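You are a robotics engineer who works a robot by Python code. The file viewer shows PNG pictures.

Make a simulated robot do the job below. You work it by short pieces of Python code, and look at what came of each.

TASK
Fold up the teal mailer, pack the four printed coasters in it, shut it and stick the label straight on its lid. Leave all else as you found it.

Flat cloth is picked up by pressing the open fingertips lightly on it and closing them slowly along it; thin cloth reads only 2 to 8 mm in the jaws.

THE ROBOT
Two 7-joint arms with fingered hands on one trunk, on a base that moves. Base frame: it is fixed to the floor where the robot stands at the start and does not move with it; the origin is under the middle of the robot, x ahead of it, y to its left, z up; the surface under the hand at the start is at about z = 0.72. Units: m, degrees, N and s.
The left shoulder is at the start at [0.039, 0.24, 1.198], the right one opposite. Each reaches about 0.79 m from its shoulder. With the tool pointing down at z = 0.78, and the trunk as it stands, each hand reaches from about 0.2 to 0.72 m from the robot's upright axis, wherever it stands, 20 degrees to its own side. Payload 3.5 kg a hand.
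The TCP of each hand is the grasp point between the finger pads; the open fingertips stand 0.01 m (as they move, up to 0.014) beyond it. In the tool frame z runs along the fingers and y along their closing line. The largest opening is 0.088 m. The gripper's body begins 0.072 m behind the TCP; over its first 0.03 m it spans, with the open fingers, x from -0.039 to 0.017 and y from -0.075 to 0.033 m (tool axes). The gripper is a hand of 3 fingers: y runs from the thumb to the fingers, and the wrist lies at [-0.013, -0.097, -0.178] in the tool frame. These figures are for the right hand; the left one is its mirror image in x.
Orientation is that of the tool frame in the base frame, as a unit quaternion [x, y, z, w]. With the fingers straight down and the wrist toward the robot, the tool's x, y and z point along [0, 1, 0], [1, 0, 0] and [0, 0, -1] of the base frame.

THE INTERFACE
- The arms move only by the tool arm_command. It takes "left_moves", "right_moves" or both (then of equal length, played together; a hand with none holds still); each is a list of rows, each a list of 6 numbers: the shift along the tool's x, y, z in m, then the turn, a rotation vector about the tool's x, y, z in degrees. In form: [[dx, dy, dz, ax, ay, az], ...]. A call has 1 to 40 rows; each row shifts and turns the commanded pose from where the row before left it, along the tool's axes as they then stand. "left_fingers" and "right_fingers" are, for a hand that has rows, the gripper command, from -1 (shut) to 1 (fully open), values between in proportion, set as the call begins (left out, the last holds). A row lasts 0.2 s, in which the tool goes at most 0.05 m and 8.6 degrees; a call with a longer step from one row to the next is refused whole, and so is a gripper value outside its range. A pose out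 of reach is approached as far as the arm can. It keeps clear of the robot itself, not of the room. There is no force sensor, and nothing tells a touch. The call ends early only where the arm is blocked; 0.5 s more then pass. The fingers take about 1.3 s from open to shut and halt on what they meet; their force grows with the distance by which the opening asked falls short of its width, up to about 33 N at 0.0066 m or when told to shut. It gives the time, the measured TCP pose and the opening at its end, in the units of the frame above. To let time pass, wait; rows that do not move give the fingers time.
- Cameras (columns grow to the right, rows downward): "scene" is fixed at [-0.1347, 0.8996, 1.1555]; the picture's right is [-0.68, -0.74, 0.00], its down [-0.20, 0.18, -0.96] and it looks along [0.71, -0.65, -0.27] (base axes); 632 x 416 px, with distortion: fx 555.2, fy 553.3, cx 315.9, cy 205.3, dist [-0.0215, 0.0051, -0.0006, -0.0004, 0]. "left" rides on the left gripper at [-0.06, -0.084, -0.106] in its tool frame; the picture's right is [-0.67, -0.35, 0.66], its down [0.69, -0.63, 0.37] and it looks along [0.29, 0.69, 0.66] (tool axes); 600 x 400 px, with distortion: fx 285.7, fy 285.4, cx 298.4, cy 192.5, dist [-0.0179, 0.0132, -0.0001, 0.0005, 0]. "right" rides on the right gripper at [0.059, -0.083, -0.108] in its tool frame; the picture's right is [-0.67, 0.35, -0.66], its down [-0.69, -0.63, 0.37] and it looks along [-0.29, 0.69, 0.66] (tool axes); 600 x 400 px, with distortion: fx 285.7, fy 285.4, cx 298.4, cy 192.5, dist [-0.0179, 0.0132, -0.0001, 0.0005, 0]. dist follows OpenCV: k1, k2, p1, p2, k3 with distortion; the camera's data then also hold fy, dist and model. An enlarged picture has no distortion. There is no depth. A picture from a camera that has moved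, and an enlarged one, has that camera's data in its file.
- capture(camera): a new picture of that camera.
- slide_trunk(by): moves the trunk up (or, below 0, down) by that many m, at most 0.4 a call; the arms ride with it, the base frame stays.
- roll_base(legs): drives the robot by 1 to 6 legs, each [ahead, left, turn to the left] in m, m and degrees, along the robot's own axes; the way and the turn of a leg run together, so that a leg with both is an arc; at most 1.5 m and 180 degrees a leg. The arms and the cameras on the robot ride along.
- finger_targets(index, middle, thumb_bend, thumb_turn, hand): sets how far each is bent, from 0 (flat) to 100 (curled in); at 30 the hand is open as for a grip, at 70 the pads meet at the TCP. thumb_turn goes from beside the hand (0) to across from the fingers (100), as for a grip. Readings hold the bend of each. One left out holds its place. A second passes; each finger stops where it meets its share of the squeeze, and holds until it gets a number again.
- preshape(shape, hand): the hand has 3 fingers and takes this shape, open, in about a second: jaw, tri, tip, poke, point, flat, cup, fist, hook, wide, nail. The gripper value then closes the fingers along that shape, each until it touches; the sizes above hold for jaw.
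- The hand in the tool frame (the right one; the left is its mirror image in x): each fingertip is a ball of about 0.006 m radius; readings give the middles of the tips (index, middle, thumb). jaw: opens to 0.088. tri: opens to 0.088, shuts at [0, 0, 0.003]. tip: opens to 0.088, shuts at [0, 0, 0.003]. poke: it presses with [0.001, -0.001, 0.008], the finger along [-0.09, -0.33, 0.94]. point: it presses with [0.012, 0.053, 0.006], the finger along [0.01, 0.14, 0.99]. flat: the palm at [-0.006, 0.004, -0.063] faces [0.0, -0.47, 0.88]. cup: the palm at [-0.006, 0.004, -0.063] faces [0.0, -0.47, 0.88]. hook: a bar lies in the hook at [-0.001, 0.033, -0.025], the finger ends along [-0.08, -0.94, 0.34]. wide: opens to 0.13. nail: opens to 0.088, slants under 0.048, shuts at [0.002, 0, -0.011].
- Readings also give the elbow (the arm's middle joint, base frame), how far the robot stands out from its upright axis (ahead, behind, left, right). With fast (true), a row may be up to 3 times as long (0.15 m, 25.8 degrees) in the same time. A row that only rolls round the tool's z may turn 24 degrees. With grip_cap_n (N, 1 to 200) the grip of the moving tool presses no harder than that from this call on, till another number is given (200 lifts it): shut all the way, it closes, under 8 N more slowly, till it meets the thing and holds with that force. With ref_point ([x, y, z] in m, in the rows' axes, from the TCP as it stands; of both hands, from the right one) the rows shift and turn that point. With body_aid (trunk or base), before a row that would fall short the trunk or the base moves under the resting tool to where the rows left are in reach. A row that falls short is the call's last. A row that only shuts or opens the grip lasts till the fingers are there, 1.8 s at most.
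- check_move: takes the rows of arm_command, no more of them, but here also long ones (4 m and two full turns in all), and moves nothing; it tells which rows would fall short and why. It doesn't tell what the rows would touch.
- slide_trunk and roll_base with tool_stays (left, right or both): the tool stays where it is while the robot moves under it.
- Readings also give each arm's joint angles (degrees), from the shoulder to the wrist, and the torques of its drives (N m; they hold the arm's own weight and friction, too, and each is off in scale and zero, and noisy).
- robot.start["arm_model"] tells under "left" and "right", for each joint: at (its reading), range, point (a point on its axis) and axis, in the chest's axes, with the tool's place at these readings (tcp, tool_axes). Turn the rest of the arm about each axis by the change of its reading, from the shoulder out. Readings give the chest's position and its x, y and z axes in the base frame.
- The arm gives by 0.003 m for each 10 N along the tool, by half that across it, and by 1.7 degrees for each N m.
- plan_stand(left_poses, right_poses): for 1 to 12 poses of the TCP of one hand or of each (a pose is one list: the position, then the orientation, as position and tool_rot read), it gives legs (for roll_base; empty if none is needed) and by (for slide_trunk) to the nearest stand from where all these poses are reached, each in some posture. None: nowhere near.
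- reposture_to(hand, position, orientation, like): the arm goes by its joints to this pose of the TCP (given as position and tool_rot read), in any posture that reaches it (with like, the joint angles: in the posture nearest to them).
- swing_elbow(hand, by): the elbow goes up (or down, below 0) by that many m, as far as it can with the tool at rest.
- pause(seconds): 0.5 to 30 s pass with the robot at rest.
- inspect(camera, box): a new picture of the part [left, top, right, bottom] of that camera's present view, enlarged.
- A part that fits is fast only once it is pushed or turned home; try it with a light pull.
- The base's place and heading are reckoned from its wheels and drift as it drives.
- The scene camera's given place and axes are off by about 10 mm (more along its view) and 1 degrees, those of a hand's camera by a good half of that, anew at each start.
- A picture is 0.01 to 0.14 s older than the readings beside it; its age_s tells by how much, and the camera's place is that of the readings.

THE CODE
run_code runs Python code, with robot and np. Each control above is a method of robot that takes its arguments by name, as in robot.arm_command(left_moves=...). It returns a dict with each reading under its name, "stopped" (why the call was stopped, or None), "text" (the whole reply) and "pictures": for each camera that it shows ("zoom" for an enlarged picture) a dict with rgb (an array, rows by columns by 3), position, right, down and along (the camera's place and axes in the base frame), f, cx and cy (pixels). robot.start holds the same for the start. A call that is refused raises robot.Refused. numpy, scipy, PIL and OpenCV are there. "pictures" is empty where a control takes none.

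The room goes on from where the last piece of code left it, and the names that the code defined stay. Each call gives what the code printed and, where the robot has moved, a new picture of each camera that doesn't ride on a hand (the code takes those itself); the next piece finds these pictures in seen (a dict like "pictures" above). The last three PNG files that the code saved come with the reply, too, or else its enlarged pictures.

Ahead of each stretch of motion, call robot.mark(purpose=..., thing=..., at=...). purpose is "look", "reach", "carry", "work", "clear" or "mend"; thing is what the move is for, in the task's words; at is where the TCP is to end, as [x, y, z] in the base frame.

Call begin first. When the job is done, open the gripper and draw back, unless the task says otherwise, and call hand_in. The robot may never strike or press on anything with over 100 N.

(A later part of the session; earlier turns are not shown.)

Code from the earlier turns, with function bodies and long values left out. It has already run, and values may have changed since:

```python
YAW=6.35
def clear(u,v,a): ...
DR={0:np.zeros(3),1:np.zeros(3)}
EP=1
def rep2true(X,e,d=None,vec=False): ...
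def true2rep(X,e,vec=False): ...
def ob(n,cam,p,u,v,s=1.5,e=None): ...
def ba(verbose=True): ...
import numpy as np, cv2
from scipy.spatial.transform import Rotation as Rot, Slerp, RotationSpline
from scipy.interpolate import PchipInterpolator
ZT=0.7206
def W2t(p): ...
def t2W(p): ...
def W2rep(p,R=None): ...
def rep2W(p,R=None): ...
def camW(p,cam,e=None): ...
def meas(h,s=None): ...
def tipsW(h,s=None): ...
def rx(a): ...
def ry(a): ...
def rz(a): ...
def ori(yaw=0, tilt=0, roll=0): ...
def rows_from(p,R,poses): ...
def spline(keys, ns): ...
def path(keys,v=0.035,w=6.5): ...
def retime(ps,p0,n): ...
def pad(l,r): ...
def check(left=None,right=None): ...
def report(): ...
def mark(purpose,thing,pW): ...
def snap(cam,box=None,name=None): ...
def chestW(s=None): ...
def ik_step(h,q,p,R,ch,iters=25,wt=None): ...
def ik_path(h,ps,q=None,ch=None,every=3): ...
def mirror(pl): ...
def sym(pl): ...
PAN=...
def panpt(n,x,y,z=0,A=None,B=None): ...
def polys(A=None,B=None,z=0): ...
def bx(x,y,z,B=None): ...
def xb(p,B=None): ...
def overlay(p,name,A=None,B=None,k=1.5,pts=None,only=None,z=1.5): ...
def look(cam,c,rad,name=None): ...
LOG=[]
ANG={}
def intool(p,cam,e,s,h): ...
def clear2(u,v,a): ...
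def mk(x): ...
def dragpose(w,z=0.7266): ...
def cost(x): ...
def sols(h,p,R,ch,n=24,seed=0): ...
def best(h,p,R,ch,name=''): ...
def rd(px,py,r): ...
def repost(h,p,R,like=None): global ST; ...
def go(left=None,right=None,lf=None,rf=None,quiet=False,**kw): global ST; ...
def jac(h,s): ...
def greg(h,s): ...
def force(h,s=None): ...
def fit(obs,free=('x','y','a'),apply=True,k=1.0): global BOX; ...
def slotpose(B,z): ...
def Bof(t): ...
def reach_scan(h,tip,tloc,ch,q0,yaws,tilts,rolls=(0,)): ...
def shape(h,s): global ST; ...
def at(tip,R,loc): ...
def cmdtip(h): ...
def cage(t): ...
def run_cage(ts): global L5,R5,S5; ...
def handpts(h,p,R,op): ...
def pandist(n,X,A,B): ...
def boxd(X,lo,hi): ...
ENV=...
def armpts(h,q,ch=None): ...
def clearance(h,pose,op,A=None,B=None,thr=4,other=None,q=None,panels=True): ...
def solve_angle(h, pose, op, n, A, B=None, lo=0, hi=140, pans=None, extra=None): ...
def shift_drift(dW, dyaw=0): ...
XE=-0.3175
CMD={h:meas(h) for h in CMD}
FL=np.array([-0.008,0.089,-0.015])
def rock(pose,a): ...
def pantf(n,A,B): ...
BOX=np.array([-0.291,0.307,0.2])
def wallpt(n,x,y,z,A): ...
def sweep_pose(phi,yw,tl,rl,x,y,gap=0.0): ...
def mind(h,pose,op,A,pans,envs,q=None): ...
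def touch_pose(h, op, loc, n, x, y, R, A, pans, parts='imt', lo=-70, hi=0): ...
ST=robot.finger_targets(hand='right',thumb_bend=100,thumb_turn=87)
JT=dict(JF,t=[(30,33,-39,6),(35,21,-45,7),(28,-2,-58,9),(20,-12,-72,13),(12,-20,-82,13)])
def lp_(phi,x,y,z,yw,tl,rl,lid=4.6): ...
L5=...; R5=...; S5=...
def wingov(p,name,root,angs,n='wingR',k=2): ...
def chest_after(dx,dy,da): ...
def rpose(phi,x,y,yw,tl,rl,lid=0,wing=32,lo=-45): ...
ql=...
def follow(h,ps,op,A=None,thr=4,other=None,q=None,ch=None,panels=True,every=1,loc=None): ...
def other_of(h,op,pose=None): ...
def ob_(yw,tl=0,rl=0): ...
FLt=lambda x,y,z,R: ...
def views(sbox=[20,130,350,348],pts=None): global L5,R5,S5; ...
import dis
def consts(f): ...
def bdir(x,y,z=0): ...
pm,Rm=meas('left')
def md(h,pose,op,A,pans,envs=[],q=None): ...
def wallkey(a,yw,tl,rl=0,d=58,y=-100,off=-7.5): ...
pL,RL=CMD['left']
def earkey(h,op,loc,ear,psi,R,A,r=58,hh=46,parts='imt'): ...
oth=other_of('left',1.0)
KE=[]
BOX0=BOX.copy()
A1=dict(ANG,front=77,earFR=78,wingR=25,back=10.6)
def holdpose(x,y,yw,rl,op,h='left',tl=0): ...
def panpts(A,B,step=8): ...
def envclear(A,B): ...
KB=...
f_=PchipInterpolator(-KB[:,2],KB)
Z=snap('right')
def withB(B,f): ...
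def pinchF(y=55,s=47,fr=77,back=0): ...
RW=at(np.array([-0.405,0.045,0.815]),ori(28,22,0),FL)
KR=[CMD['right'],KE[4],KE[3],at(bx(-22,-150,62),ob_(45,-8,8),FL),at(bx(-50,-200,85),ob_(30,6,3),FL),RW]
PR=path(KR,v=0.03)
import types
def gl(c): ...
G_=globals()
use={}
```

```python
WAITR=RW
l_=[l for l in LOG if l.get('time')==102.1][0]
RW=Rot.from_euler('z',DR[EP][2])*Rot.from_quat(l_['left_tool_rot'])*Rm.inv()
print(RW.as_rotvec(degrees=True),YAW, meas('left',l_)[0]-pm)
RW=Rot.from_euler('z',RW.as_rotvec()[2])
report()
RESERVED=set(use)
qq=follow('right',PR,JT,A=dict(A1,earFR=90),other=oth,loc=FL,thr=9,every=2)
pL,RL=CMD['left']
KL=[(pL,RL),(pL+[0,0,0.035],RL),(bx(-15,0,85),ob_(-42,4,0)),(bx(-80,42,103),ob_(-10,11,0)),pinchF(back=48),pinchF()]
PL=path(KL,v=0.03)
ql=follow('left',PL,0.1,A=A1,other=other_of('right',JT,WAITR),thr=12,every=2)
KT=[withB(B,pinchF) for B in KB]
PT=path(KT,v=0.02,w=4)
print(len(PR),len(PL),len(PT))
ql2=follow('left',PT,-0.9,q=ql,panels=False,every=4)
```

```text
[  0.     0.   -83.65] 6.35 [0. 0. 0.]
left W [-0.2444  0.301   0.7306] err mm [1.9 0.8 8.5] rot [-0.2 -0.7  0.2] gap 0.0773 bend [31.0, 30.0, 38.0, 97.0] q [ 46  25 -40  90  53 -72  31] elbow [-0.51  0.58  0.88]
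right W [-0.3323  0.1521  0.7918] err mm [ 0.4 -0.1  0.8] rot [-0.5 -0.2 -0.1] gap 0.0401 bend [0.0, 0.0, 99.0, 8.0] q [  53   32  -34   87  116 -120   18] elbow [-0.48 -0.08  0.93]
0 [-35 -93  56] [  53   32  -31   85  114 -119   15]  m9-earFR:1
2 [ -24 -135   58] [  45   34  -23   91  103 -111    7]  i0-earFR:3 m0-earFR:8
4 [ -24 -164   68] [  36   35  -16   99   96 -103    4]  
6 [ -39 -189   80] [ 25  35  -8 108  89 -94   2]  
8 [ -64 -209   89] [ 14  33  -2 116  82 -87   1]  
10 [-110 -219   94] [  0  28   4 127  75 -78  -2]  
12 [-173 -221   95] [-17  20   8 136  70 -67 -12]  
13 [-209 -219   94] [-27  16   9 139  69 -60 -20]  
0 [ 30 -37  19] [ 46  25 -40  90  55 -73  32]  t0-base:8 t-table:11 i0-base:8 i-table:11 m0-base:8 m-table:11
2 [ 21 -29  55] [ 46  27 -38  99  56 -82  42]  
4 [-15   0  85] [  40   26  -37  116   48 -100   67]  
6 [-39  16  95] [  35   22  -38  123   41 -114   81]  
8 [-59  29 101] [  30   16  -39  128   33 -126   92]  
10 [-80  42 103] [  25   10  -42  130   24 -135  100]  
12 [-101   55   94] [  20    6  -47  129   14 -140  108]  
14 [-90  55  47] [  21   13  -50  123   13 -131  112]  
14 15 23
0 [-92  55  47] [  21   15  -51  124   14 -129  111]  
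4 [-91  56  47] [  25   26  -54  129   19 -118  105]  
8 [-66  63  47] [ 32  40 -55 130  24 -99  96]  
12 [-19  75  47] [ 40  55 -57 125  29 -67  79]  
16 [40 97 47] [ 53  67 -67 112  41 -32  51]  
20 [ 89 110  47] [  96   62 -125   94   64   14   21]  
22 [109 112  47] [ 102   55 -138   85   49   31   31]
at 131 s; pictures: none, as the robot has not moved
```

```python
def qpath(h,ps,q=None,ch=None):
    q=np.array(ST[h+'_joint angles'],float) if q is None else np.array(q,float); ch=chestW() if ch is None else ch
    out=[]
    for p_,R_ in ps:
        r_=ik_step(h,q,p_,R_,ch); q=r_[0]; out.append((q.copy(),r_[1],np.array(r_[2])))
    return out
def qshow(h,ps,q=None,every=4,ch=None):
    o=qpath(h,ps,q,ch)
    for i,(q,e,pts) in enumerate(o):
        if i%every==0 or i==len(o)-1: print(i,np.round(q).astype(int),'e%.3f'%np.linalg.norm(e),'elb',np.round(pts[3],2),'wr',np.round(pts[5],2))
    return o[-1][0]
def pinchF(y=55,s=47,fr=77,back=0,rl=0):
    R=ob_(0,90-fr,rl)
    return (panpt('front',-79.5-s,y,0,dict(ANG,front=fr))-R.apply([0,0,back/1000]),R)
for y,rl in [(55,0),(40,20),(-35,0),(-35,15)]:
    print('y',y,'roll',rl)
    KL=[(pL,RL),(pL+[0,0,0.035],RL),(bx(-15,y/4-15,85),ob_(-42,4,0)),(bx(-80,y*.8-10,103),ob_(-10,11,rl*.7)),pinchF(y,back=48,rl=rl),pinchF(y,rl=rl)]
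    q_=qshow('left',path(KL,v=0.03),every=99)
    qshow('left',path([withB(B,lambda:pinchF(y,rl=rl)) for B in KB],v=0.02,w=4),q_,every=6)
```

```text
y 55 roll 0
0 [ 46  25 -40  90  55 -73  32] e0.000 elb [-0.51  0.58  0.89] wr [-0.32  0.37  0.92]
14 [  21   13  -50  123   13 -131  112] e0.000 elb [-0.65  0.54  0.81] wr [-0.52  0.31  0.92]
0 [  21   15  -51  124   14 -129  111] e0.000 elb [-0.64  0.55  0.81] wr [-0.52  0.31  0.92]
6 [  28   32  -54  130   22 -110  101] e0.000 elb [-0.6   0.63  0.85] wr [-0.52  0.37  0.92]
12 [ 40  55 -57 125  29 -67  79] e0.000 elb [-0.56  0.72  0.95] wr [-0.45  0.45  0.92]
18 [ 66  69 -83 104  55 -15  31] e0.000 elb [-0.52  0.73  1.06] wr [-0.35  0.55  0.92]
22 [ 102   55 -138   85   49   31   31] e0.000 elb [-0.44  0.65  1.15] wr [-0.28  0.59  0.92]
y 40 roll 20
0 [ 46  25 -40  90  55 -73  32] e0.000 elb [-0.51  0.58  0.89] wr [-0.32  0.37  0.92]
14 [  26    2  -50  109   16 -149  109] e0.000 elb [-0.62  0.48  0.81] wr [-0.5   0.24  0.91]
0 [  27    4  -52  111   18 -148  108] e0.000 elb [-0.62  0.49  0.81] wr [-0.5   0.25  0.91]
6 [  34   21  -60  121   25 -134  101] e0.000 elb [-0.58  0.57  0.84] wr [-0.52  0.3   0.91]
12 [ 48  47 -69 126  26 -95  86] e0.000 elb [-0.52  0.67  0.94] wr [-0.48  0.39  0.91]
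18 [ 59  66 -77 115  20 -40  59] e0.000 elb [-0.52  0.73  1.03] wr [-0.4   0.51  0.91]
22 [ 72  69 -92 102  22 -10  40] e0.000 elb [-0.51  0.73  1.08] wr [-0.34  0.56  0.91]
y -35 roll 0
0 [ 46  25 -40  90  55 -73  32] e0.000 elb [-0.51  0.58  0.89] wr [-0.32  0.37  0.92]
14 [  30    0  -51  105   11 -130  115] e0.000 elb [-0.61  0.47  0.82] wr [-0.49  0.22  0.92]
0 [  30    1  -52  107   12 -129  113] e0.000 elb [-0.61  0.47  0.82] wr [-0.5   0.23  0.92]
6 [  33   15  -59  119   19 -117  103] e0.000 elb [-0.59  0.54  0.83] wr [-0.52  0.28  0.92]
12 [ 41  40 -62 126  27 -86  87] e0.000 elb [-0.54  0.65  0.9 ] wr [-0.49  0.37  0.92]
18 [ 53  64 -70 119  37 -35  54] e0.000 elb [-0.53  0.73  1.01] wr [-0.41  0.49  0.92]
22 [  83   69 -107  107   57    0   22] e0.000 elb [-0.49  0.72  1.11] wr [-0.36  0.55  0.92]
y -35 roll 15
0 [ 46  25 -40  90  55 -73  32] e0.000 elb [-0.51  0.58  0.89] wr [-0.32  0.37  0.92]
14 [  34   -6  -50   96   14 -142  112] e0.000 elb [-0.6   0.43  0.83] wr [-0.47  0.19  0.92]
0 [  33   -5  -52   98   15 -142  111] e0.000 elb [-0.6   0.44  0.83] wr [-0.49  0.19  0.92]
6 [  35    9  -61  112   21 -132  101] e0.000 elb [-0.58  0.51  0.83] wr [-0.52  0.24  0.92]
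12 [  45   34  -68  124   26 -104   88] e0.000 elb [-0.53  0.62  0.89] wr [-0.5   0.33  0.92]
18 [ 55  62 -75 124  22 -52  64] e0.000 elb [-0.53  0.72  1.  ] wr [-0.44  0.46  0.92]
22 [ 65  70 -85 115  24 -21  44] e0.000 elb [-0.52  0.74  1.06] wr [-0.39  0.53  0.92]
at 131 s; pictures: none, as the robot has not moved
```

```python
KR=[CMD['right'],KE[4],KE[3],at(bx(-22,-150,62),ob_(45,-8,8),FL),at(bx(-45,-195,85),ob_(32,5,3),FL)]
PR=path(KR,v=0.03)
mark('clear','teal mailer: right front ear',PR[-1][0])
go(right=PR)
ANG['earFR']=80; ANG['front']=77
views([60,150,320,321])
```

```text
left W [-0.2445  0.3005  0.7307] err mm [1.8 0.3 8.6] rot [-0.3 -0.6  0.2] gap 0.0774 bend [31.0, 30.0, 38.0, 97.0] q [ 46  25 -40  90  53 -72  31] elbow [-0.51  0.58  0.88]
right W [-0.319   0.0595  0.7841] err mm [ 1.  -2.3  0.7] rot [-0.4  0.  -0. ] gap 0.0397 bend [0.0, 0.0, 99.0, 8.0] q [ 22  34  -5 111  87 -93   2] elbow [-0.63 -0.13  0.86]
at 135 s; pictures: scene, o1.png, o2.png, o3.png
```

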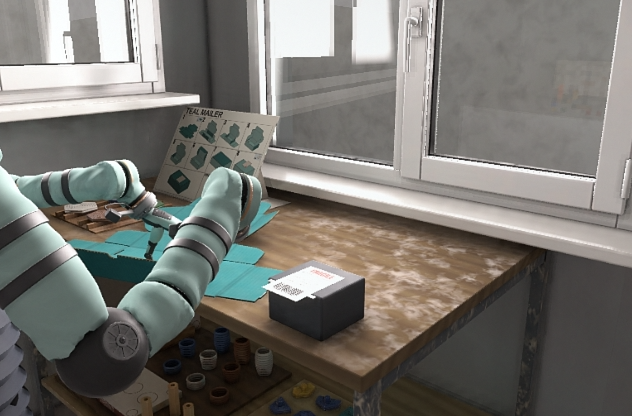

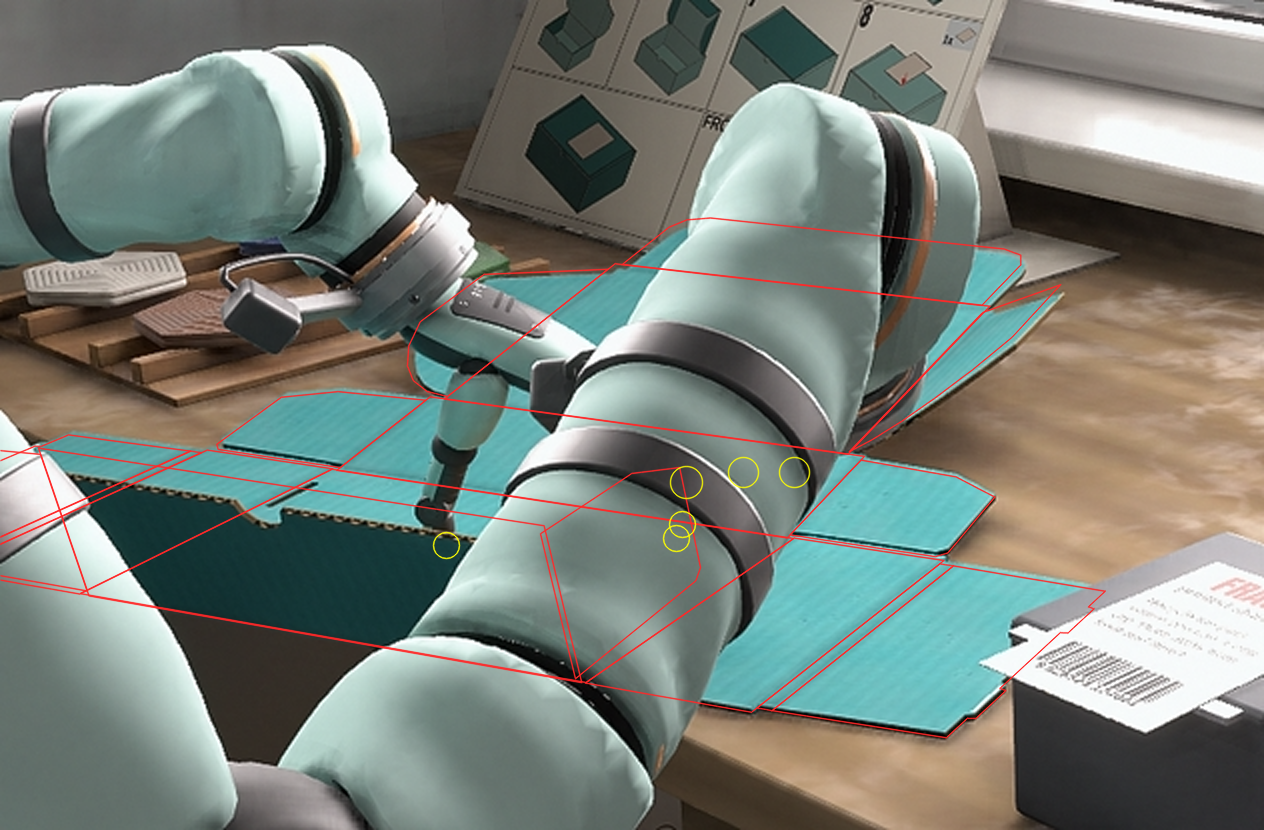

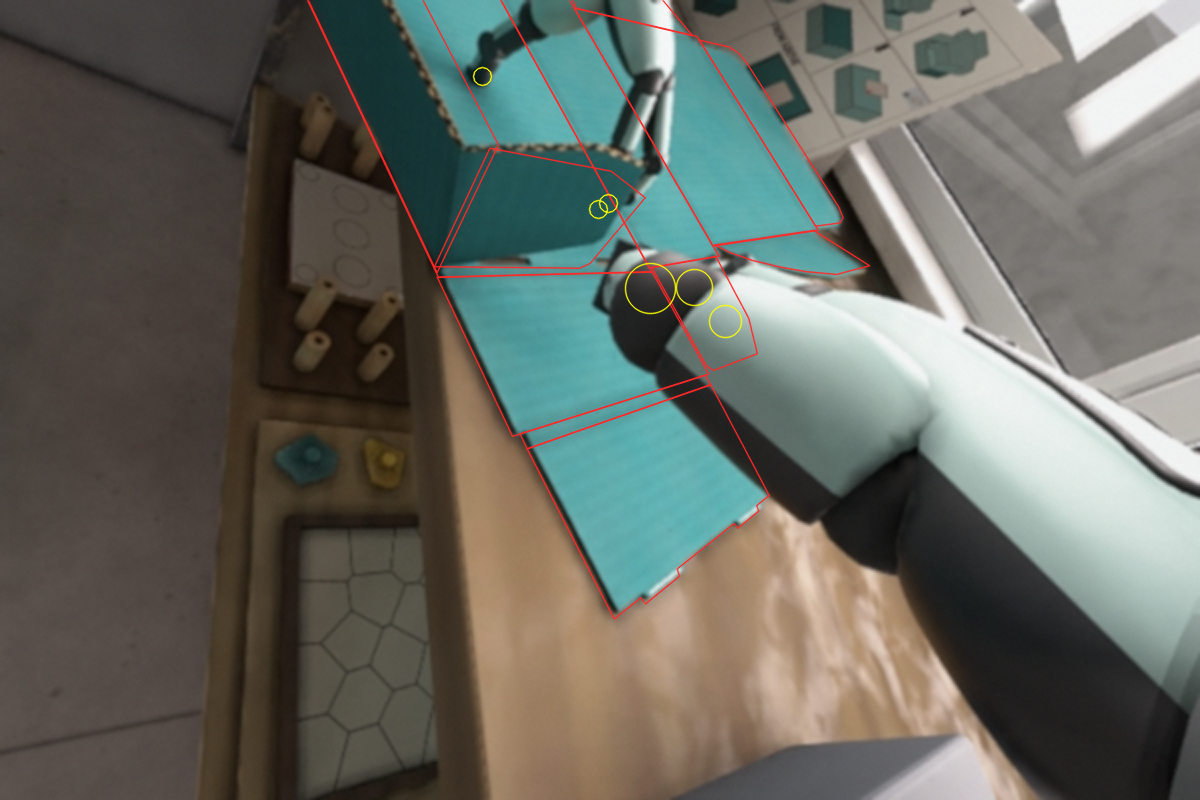

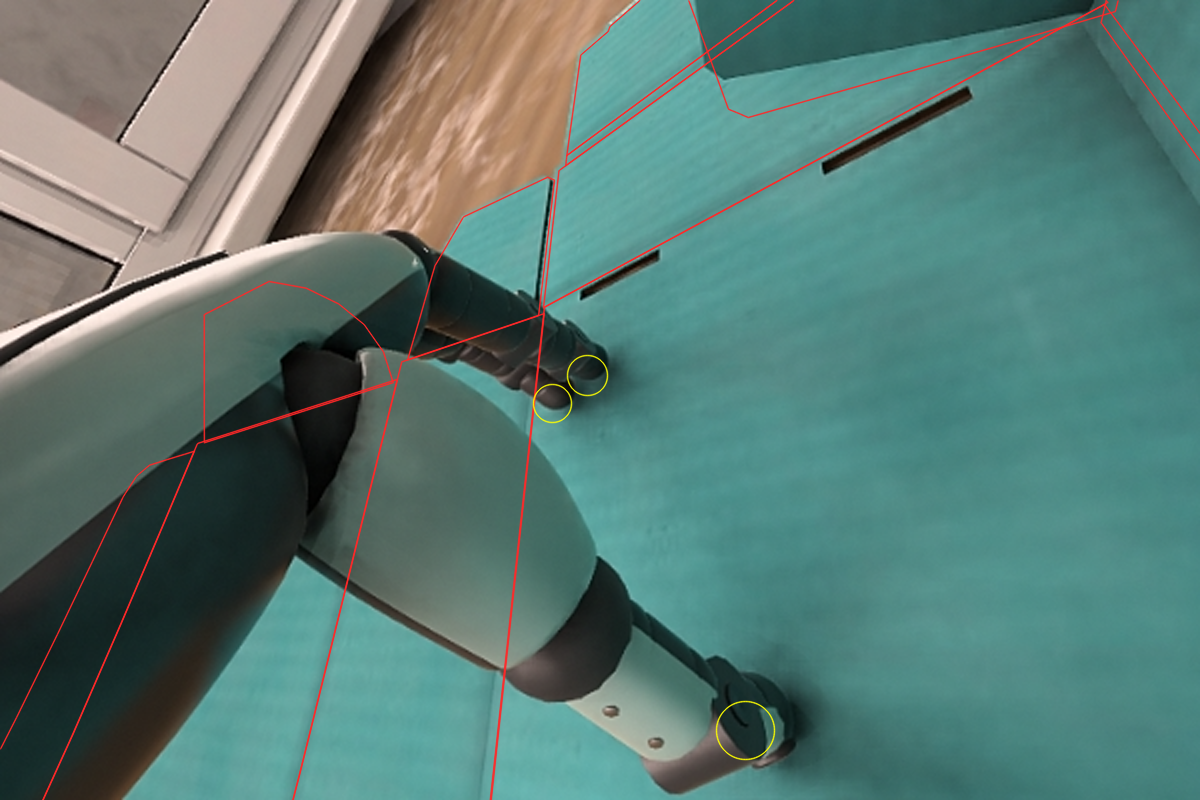

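```python
print(fit([(R5,'front',(-152,-120,0),(462,147)),(R5,'earFR',(-146,-170,0),(612,146)),(R5,'earFR',(-134,-195,0),(643,163)),(R5,'earFR',(-82,-191,0),(598,242)),(L5,'earFR',(-82,-191,1.5),(722,78))],free=('front','earFR'),k=2))
Z=snap('scene',[50,220,170,290]); overlay(Z,'o1.png',k=2)
Z2=snap('right',[170,30,380,170]); overlay(Z2,'o2.png',k=2)
```

```text
{'front': 66.3, 'earFR': 83.8} res mm [[-2.6, 0.3], [-7.3, 2.1], [-1.7, 2.7], [-5.5, 2.0], [4.7, 1.3]]
({'pitch': 0, 'back': np.float64(10.64929414087915), 'lid': 0, 'front': np.float64(66.30268212048672), 'wingR': 30, 'earFR': np.float64(83.84899648291348)}, array([-0.28724751,  0.32406858, 20.82506557]))
at 137 s; pictures: o1.png, o2.png
```

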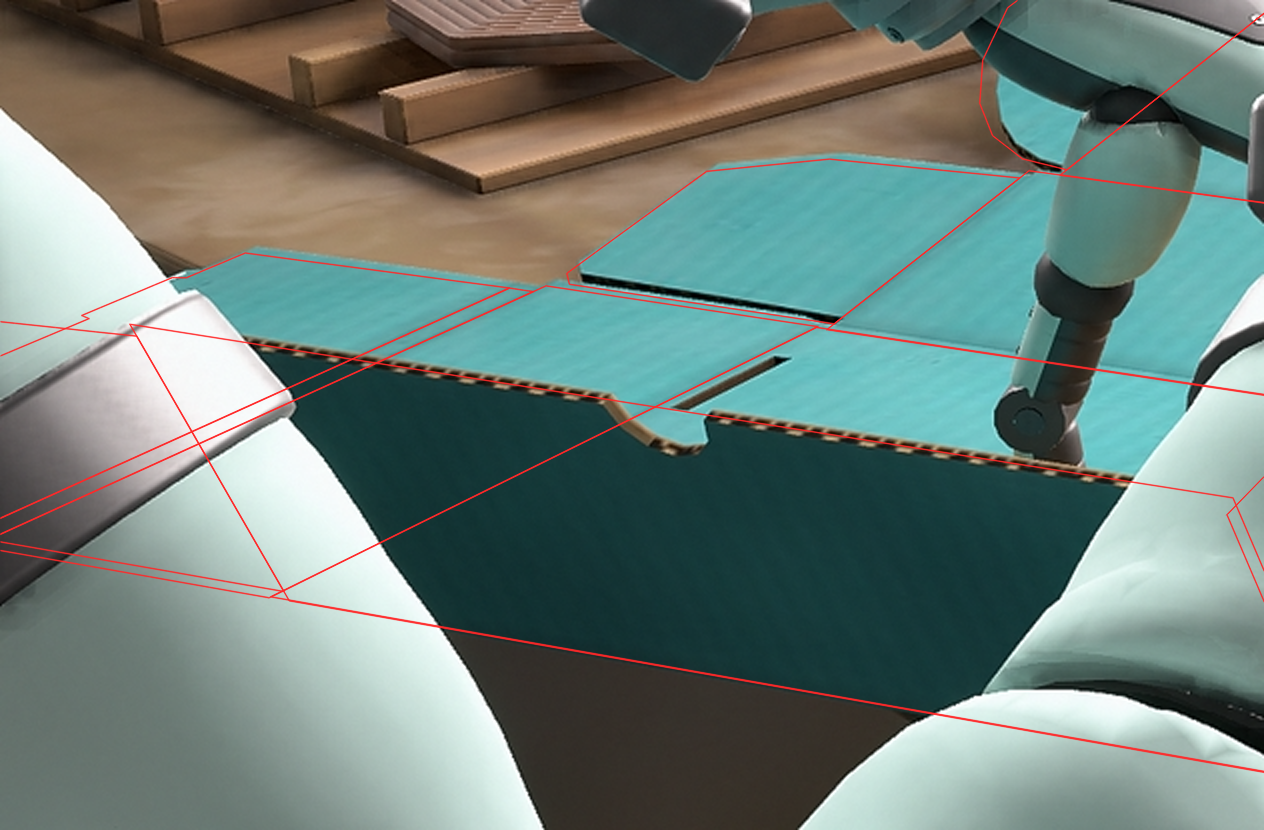

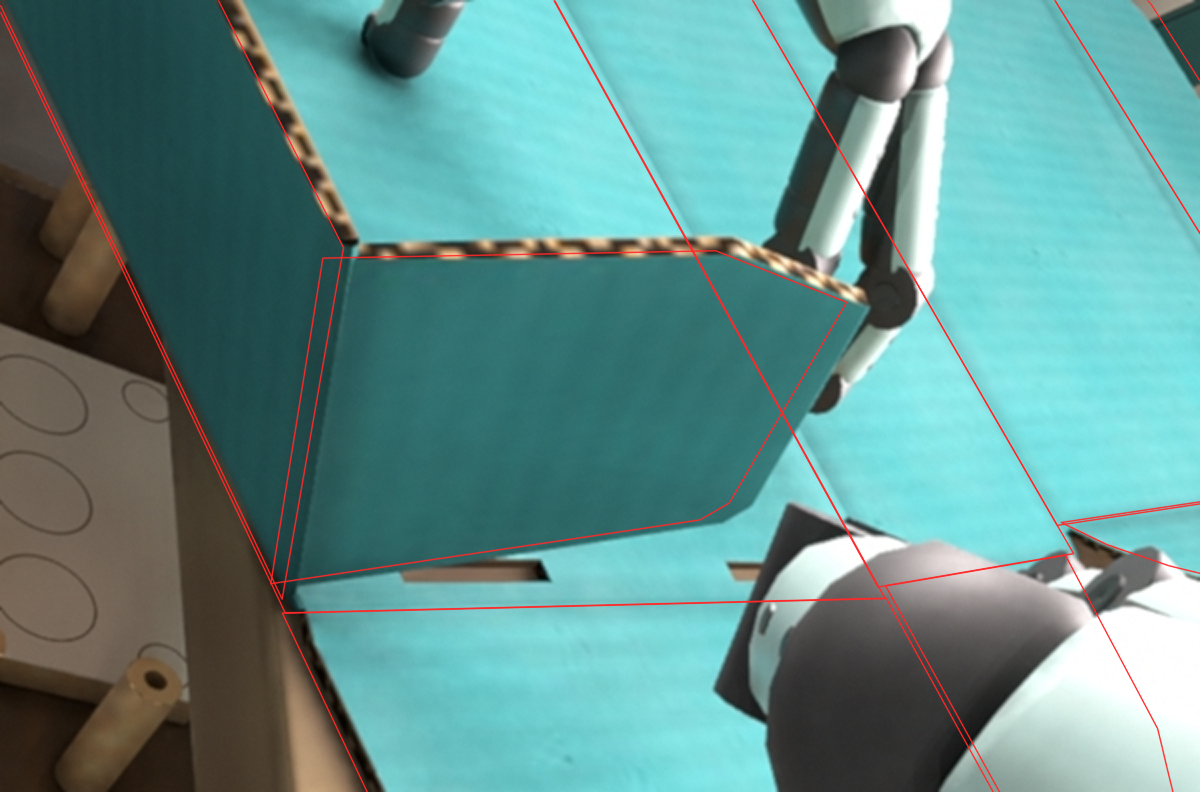

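```python
ANG['wingR']=25; ANG['earFR']=82
def pinchF(y=45,s=47,fr=66.5,back=0,rl=10,tl=17):
    R=ob_(0,tl,rl)
    return (panpt('front',-79.5-s,y,0,dict(ANG,front=fr))-R.apply([0,0,back/1000]),R)
pL,RL=CMD['left']
KL=[(pL,RL),(pL+[0,0,0.035],RL),(bx(-15,-3,83),ob_(-42,4,0)),(bx(-85,28,100),ob_(-10,14,7)),pinchF(back=46),pinchF(back=22),pinchF()]
PL=path(KL,v=0.03)
ql=follow('left',PL,0.15,other=other_of('right',JT,WAITR),thr=12,every=2)
print(clearance('left',pinchF(),-0.9,thr=8))
KT=[withB(B,pinchF) for B in KB]
PT=path(KT,v=0.02,w=4)
qshow('left',PT,ql)
PR=path([CMD['right'],at(np.array([-0.35,0.085,0.815]),ori(40,15,0),FL),WAITR],v=0.03)
PR=retime(PR,CMD['right'],8)
check(left=PL+PT,right=PR)
```

```text
0 [ 30 -37  19] [ 46  25 -40  90  55 -73  32]  t0-base:8 t-table:11 i0-base:9 i-table:12 m0-base:8 m-table:11
2 [ 21 -30  55] [ 46  27 -38  99  56 -82  41]  
4 [-15  -3  83] [  40   26  -37  115   48 -100   67]  
6 [-40   9  92] [  36   20  -39  121   40 -115   81]  
8 [-62  19  98] [  32   14  -42  124   30 -129   92]  
10 [-85  28 100] [  27    7  -47  125   19 -139  100]  
12 [-112   37   88] [  22    1  -52  121    8 -146  107]  
14 [-98  45  45] [  23    8  -54  116    9 -138  112]  
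t0-front:2 i0-front:0 m0-front:1
0 [  23   10  -55  118   10 -137  110] e0.000 elb [-0.64  0.53  0.81] wr [-0.53  0.28  0.91]
4 [  27   21  -60  125   15 -128  105] e0.000 elb [-0.61  0.58  0.83] wr [-0.54  0.31  0.91]
8 [  35   36  -63  129   19 -110   99] e0.000 elb [-0.58  0.64  0.87] wr [-0.53  0.36  0.91]
12 [ 44  54 -68 128  18 -78  88] e0.000 elb [-0.55  0.71  0.95] wr [-0.48  0.43  0.91]
16 [ 53  67 -74 118  15 -39  71] e0.000 elb [-0.54  0.74  1.02] wr [-0.42  0.51  0.91]
20 [ 68  71 -88 103  16  -6  54] e0.000 elb [-0.52  0.74  1.07] wr [-0.35  0.57  0.91]
22 [ 76  69 -99  94  13   9  50] e0.000 elb [-0.5   0.72  1.09] wr [-0.32  0.59  0.91]
every row is in reach
left fingertips at the last pose, as now bent (base frame): [[0.992, 0.393, 0.774], [0.998, 0.381, 0.777], [1.071, 0.443, 0.75]]
right fingertips at the last pose, as now bent (base frame): [[0.6, 0.546, 0.819], [0.589, 0.527, 0.817], [0.588, 0.599, 0.817]]
at 139 s; pictures: scene
```

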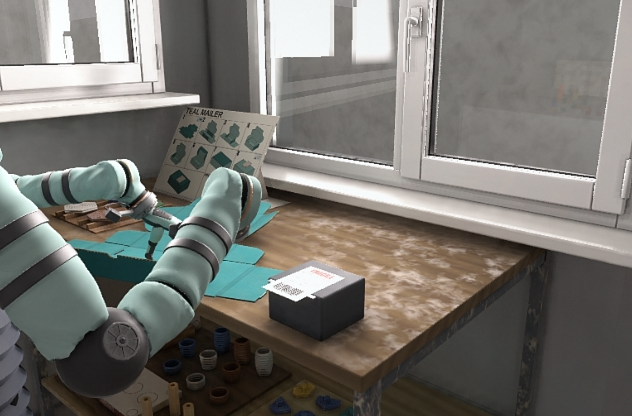

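```python
WAITR=at(np.array([-0.325,0.07,0.815]),ori(30,22,0),FL)
PR=retime(path([CMD['right'],WAITR],v=0.03),CMD['right'],8)
print(clearance('right',WAITR,JT,thr=25))
mark('reach','teal mailer: pinch its front wall to turn it',PL[-1][0])
go(left=PL,right=PR,lf=0.15)
views([60,150,320,321])
```

```text
left W [-0.3954  0.3305  0.7645] err mm [-0.3 -0.7 -0.7] rot [0.3 0.1 0.2] gap 0.0493 bend [47.0, 47.0, 48.0, 100.0] q [  23    7  -54  116    8 -139  111] elbow [-0.64  0.51  0.81]
right W [-0.3948  0.0373  0.7688] err mm [ 0.8 -1.1  1. ] rot [-0.4  0.3 -0.2] gap 0.0397 bend [0.0, 0.0, 99.0, 8.0] q [ -9  17   6 131  64 -68  -9] elbow [-0.8  -0.06  0.82]
at 144 s; pictures: scene, o1.png, o2.png, o3.png
```

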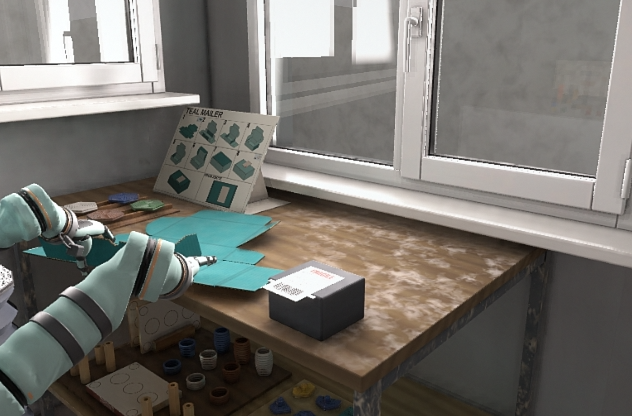

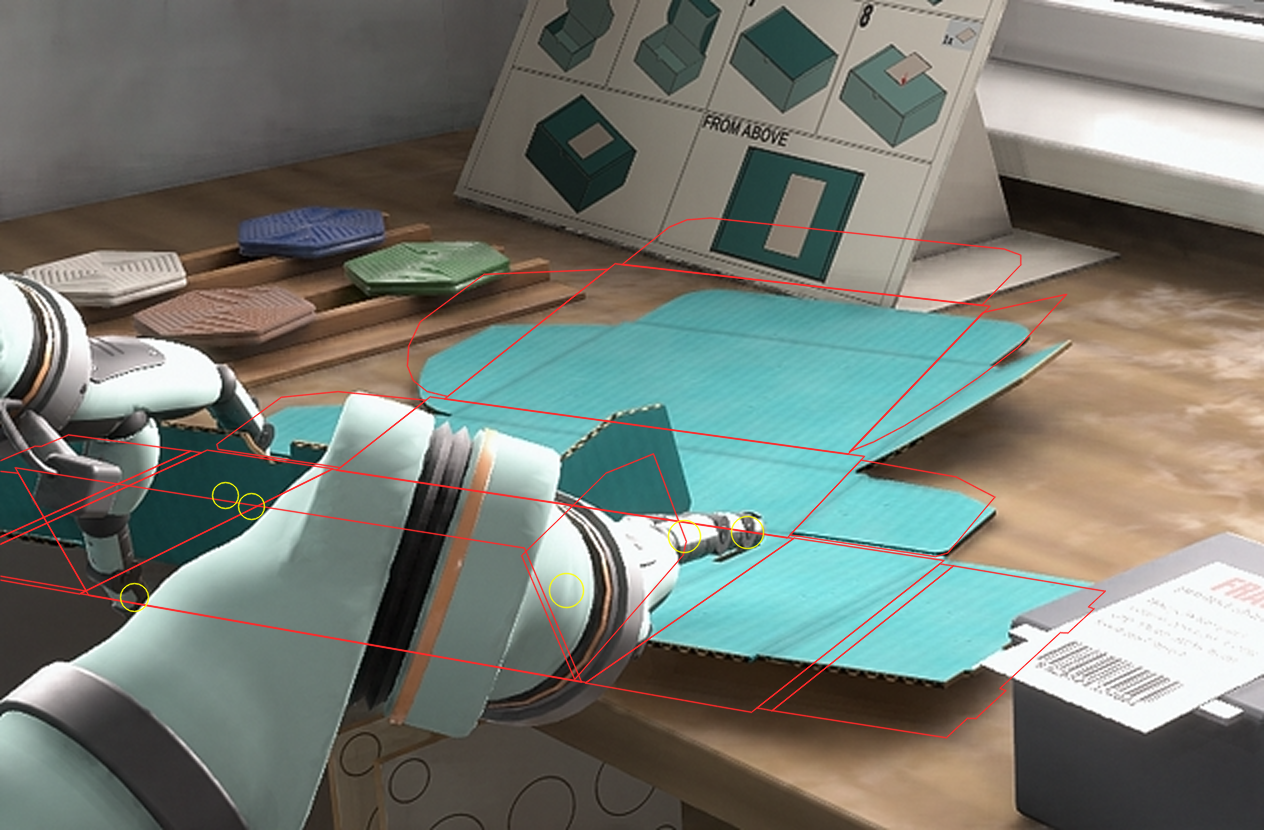

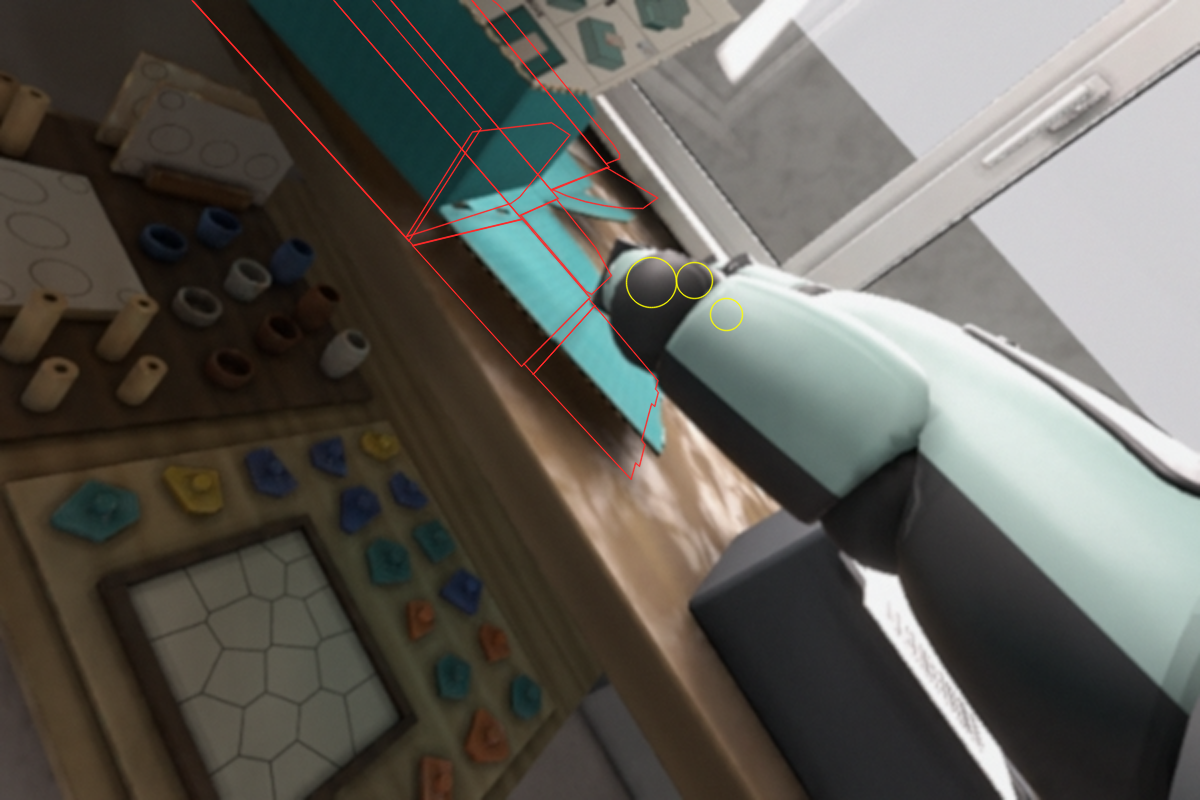

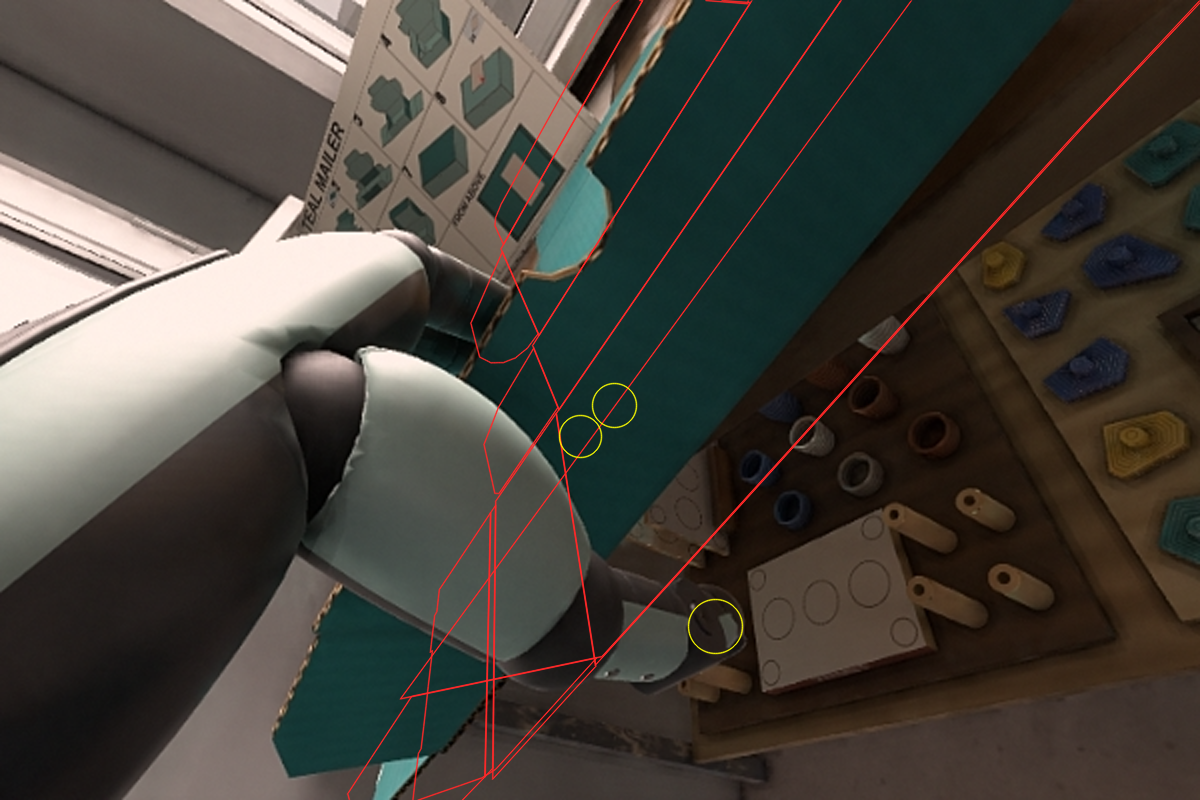

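```python
r_=pantf('front',ANG,BOX); print(type(r_),r_)
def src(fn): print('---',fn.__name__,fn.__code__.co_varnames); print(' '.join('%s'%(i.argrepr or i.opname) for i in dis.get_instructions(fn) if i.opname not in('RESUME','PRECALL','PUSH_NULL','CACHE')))
src(pantf); src(panpt); src(pandist)
```

```text
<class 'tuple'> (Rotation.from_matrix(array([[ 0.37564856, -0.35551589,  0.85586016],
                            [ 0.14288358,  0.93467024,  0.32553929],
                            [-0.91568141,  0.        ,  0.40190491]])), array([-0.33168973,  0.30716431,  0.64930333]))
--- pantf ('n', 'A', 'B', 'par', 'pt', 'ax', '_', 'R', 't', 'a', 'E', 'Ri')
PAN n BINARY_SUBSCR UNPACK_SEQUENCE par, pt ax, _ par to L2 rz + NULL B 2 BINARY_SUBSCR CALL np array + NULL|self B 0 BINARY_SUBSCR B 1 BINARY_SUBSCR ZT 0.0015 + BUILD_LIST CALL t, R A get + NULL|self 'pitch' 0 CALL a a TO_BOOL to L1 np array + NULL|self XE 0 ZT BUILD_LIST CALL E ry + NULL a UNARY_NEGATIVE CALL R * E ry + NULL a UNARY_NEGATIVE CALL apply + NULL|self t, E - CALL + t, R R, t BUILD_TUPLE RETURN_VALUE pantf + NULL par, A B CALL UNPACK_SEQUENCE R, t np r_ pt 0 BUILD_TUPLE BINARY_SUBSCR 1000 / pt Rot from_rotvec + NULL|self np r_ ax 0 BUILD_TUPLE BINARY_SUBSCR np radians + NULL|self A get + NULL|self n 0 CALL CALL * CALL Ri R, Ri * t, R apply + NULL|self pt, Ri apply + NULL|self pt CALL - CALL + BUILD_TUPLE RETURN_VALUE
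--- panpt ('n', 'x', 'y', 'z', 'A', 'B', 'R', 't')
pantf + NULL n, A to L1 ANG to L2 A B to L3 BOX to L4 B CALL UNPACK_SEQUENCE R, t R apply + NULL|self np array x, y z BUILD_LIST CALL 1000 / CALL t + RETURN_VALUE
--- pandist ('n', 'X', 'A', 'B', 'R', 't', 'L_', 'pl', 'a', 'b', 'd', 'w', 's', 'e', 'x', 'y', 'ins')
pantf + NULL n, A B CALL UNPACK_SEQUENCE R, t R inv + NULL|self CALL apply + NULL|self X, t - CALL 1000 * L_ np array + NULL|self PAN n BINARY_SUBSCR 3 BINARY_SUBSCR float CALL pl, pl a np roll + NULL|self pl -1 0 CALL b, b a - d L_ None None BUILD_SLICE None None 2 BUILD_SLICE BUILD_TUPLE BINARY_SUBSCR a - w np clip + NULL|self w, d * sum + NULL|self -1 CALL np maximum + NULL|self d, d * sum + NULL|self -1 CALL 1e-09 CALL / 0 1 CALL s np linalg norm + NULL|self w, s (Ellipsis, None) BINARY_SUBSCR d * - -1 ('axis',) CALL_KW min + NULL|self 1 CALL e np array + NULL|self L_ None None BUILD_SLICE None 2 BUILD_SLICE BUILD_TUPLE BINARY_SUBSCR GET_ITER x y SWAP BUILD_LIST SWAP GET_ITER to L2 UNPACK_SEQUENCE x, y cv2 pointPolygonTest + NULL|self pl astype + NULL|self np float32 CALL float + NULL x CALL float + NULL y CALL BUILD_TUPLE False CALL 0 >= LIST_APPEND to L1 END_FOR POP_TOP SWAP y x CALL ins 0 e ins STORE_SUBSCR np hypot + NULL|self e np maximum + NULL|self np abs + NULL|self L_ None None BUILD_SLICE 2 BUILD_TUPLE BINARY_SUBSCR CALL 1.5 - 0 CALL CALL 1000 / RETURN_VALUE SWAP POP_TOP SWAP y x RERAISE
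at 144 s; pictures: none, as the robot has not moved
```

```python
def pantf(n,A,B):
    par,pt,ax,_=PAN[n]
    if par is None:
        R=rz(B[2]); t=np.array([B[0],B[1],ZT+0.0015+A.get('dz',0)/1000])
        for key,piv,axis in (('rock',(0.0795,0,-0.0015),(0,1,0)),('nose',(-0.0795,0,-0.0015),(0,-1,0)),('rollL',(0,0.123,-0.0015),(-1,0,0)),('rollR',(0,-0.123,-0.0015),(1,0,0))):
            a=A.get(key,0)
            if a:
                Ri=Rot.from_rotvec(np.radians(a)*np.array(axis,float)); piv=np.array(piv)
                R,t=R*Ri,t+R.apply(piv-Ri.apply(piv))
        a=A.get('pitch',0)
        if a:
            E=np.array([XE,0,ZT]); R,t=ry(-a)*R,E+ry(-a).apply(t-E)
        return R,t
    R,t=pantf(par,A,B); pt=np.r_[pt,0]/1000
    Ri=Rot.from_rotvec(np.r_[ax,0]*np.radians(A.get(n,0)))
    return R*Ri,t+R.apply(pt-Ri.apply(pt))
ANG['rock']=10
print(fit([(S5,'inR',(-73.5,-274,1.5),(946,680)),(S5,'sideR',(-80,-196,1.5),(757,657)),(S5,'earFR',(-134,-195,0),(664,405)),(S5,'earBR',(134,-195,1.5),(995,511)),(S5,'wingR',(279,-176,1.5),(1068,340)),(S5,'wingL',(279,176,1.5),(488,325)),(R5,'base',(-79.5,-123,0),(440,208)),(L5,'earFL',(-134,195,0),(290,776)),(L5,'earFL',(-146,170,0),(273,740)),(L5,'front',(-152,17,0),(519,272)),(L5,'front',(-152,-17,0),(588,165))],free=('x','y','a','rock','front','wingR'),k=2))
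overlay(S5,'o1.png',k=2); overlay(L5,'o2.png',k=2)
for dz in (0,10,20): print(dz,clearance('left',(meas('left')[0]+[0,0,dz/1000],meas('left')[1]),0.15,thr=12))
```

```text
{'x': -285.6, 'y': 327.0, 'a': 20.9, 'rock': 7.9, 'front': 67.1, 'wingR': 25.3} res mm [[-0.2, -0.6], [-2.6, -1.9], [3.1, 0.9], [-0.5, -1.2], [1.0, -0.5], [0.9, -3.4], [1.2, 0.9], [-2.1, 1.0], [-1.0, -0.5], [-2.5, 6.1], [2.7, -4.5]]
({'pitch': 0, 'back': np.float64(10.64929414087915), 'lid': 0, 'front': np.float64(67.14601482538369), 'wingR': np.float64(25.328757300903657), 'earFR': 82, 'rock': np.float64(7.905531945432917)}, array([-0.28564976,  0.32701784, 20.94996772]))
0 i15-front:-0 m15-front:7
10 i13-front:5 m0-front:9
20 i10-front:9
at 144 s; pictures: o1.png, o2.png
```

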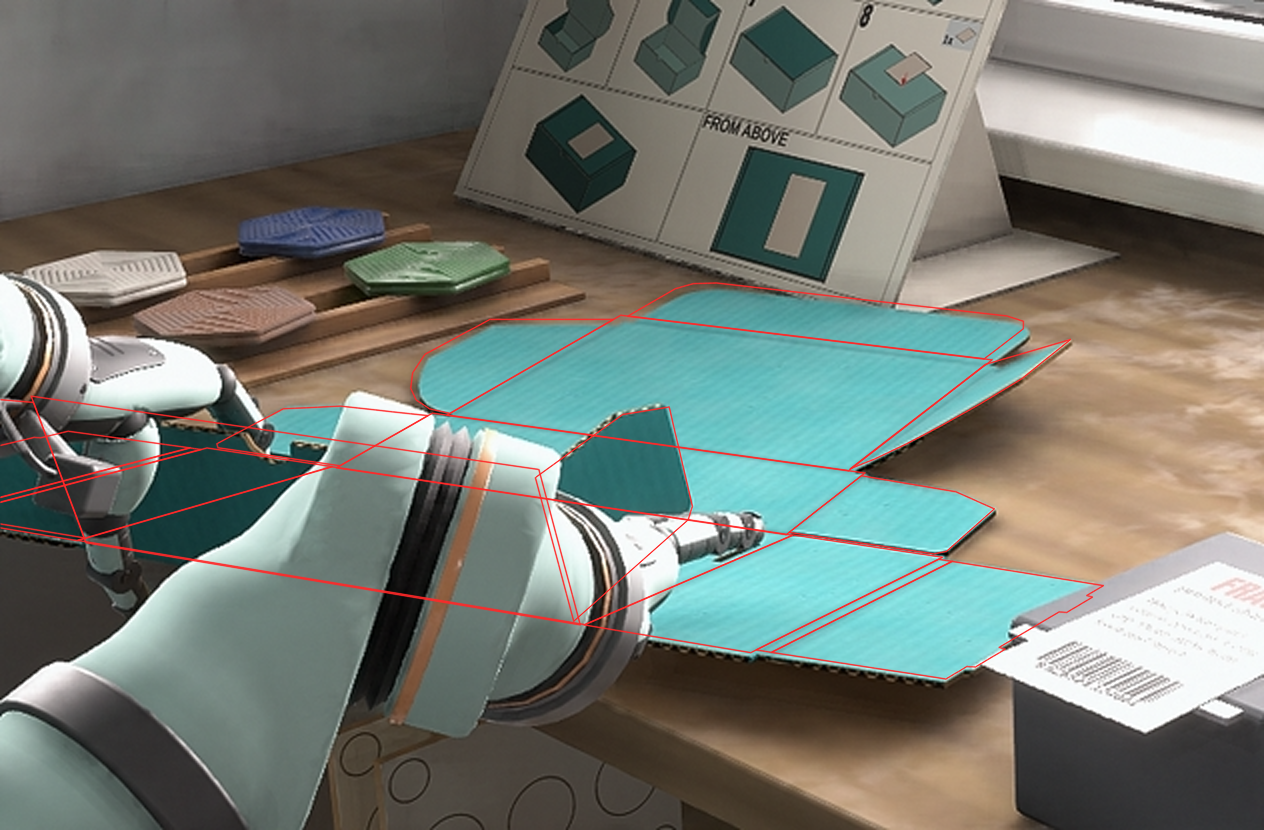

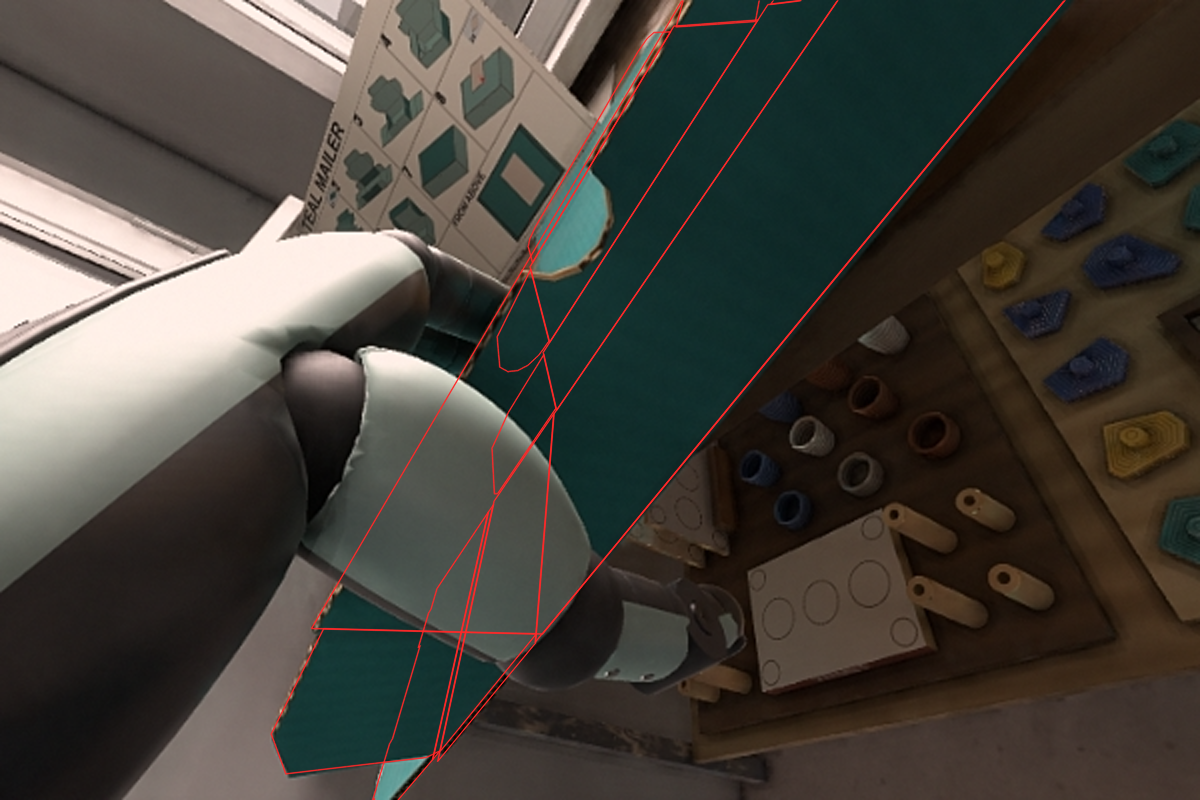

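```python
def pinchF(rock,tl,y=45,s=43,rl=10,B=None):
    return withB(BOX.copy() if B is None else B,lambda:(panpt('front',-79.5-s,y,0,dict(ANG,rock=rock)),ob_(0,tl,rl)))
p1=pinchF(9,15)
print(xb(p1[0]),xb(meas('left')[0]),clearance('left',p1,-0.9,A=dict(ANG,rock=9),thr=8))
mark('reach','teal mailer: pinch its front wall',p1[0])
go(left=retime([p1],CMD['left'],3)+[p1],lf=-1)
KB[0]=BOX
KT=[p1,pinchF(4,18,B=BOX+[-0.005,-0.004,-1])]+[pinchF(3,19,B=B) for B in KB[1:]]
PT=path(KT,v=0.018,w=3.5)
n1=int(np.argmin([np.linalg.norm(p[0]-KT[3][0]) for p in PT]))+1
print(len(PT),n1,ST['left_finger_gap'],ST['left_bend'])
L5=snap('left'); overlay(L5,'o3.png',k=2,A=dict(ANG,rock=9),pts=tipsW('left'))
S5=snap('scene',[20,150,300,334]); overlay(S5,'o1.png',k=2,A=dict(ANG,rock=9))
```

```text
[-87.60407449  45.          68.10370367] [-101.25046719   42.49700387   43.9       ] t0-front:2 i0-front:1 m0-front:1
left W [-0.3839  0.3365  0.7871] err mm [-0.3 -1.2 -1.6] rot [0.1 0.2 0.2] gap 0.0221 bend [61.0, 61.0, 58.0, 100.0] q [  24    5  -49  119   11 -141  106] elbow [-0.64  0.5   0.81]
right W [-0.3957  0.0368  0.7687] err mm [-0.1 -1.7  0.9] rot [-0.3  0.4 -0.1] gap 0.0398 bend [0.0, 0.0, 98.0, 8.0] q [ -9  17   6 131  64 -68  -9] elbow [-0.8  -0.07  0.82]
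27 10 0.0221 [61.0, 61.0, 58.0, 100.0]
at 145 s; pictures: scene, o3.png, o1.png
```

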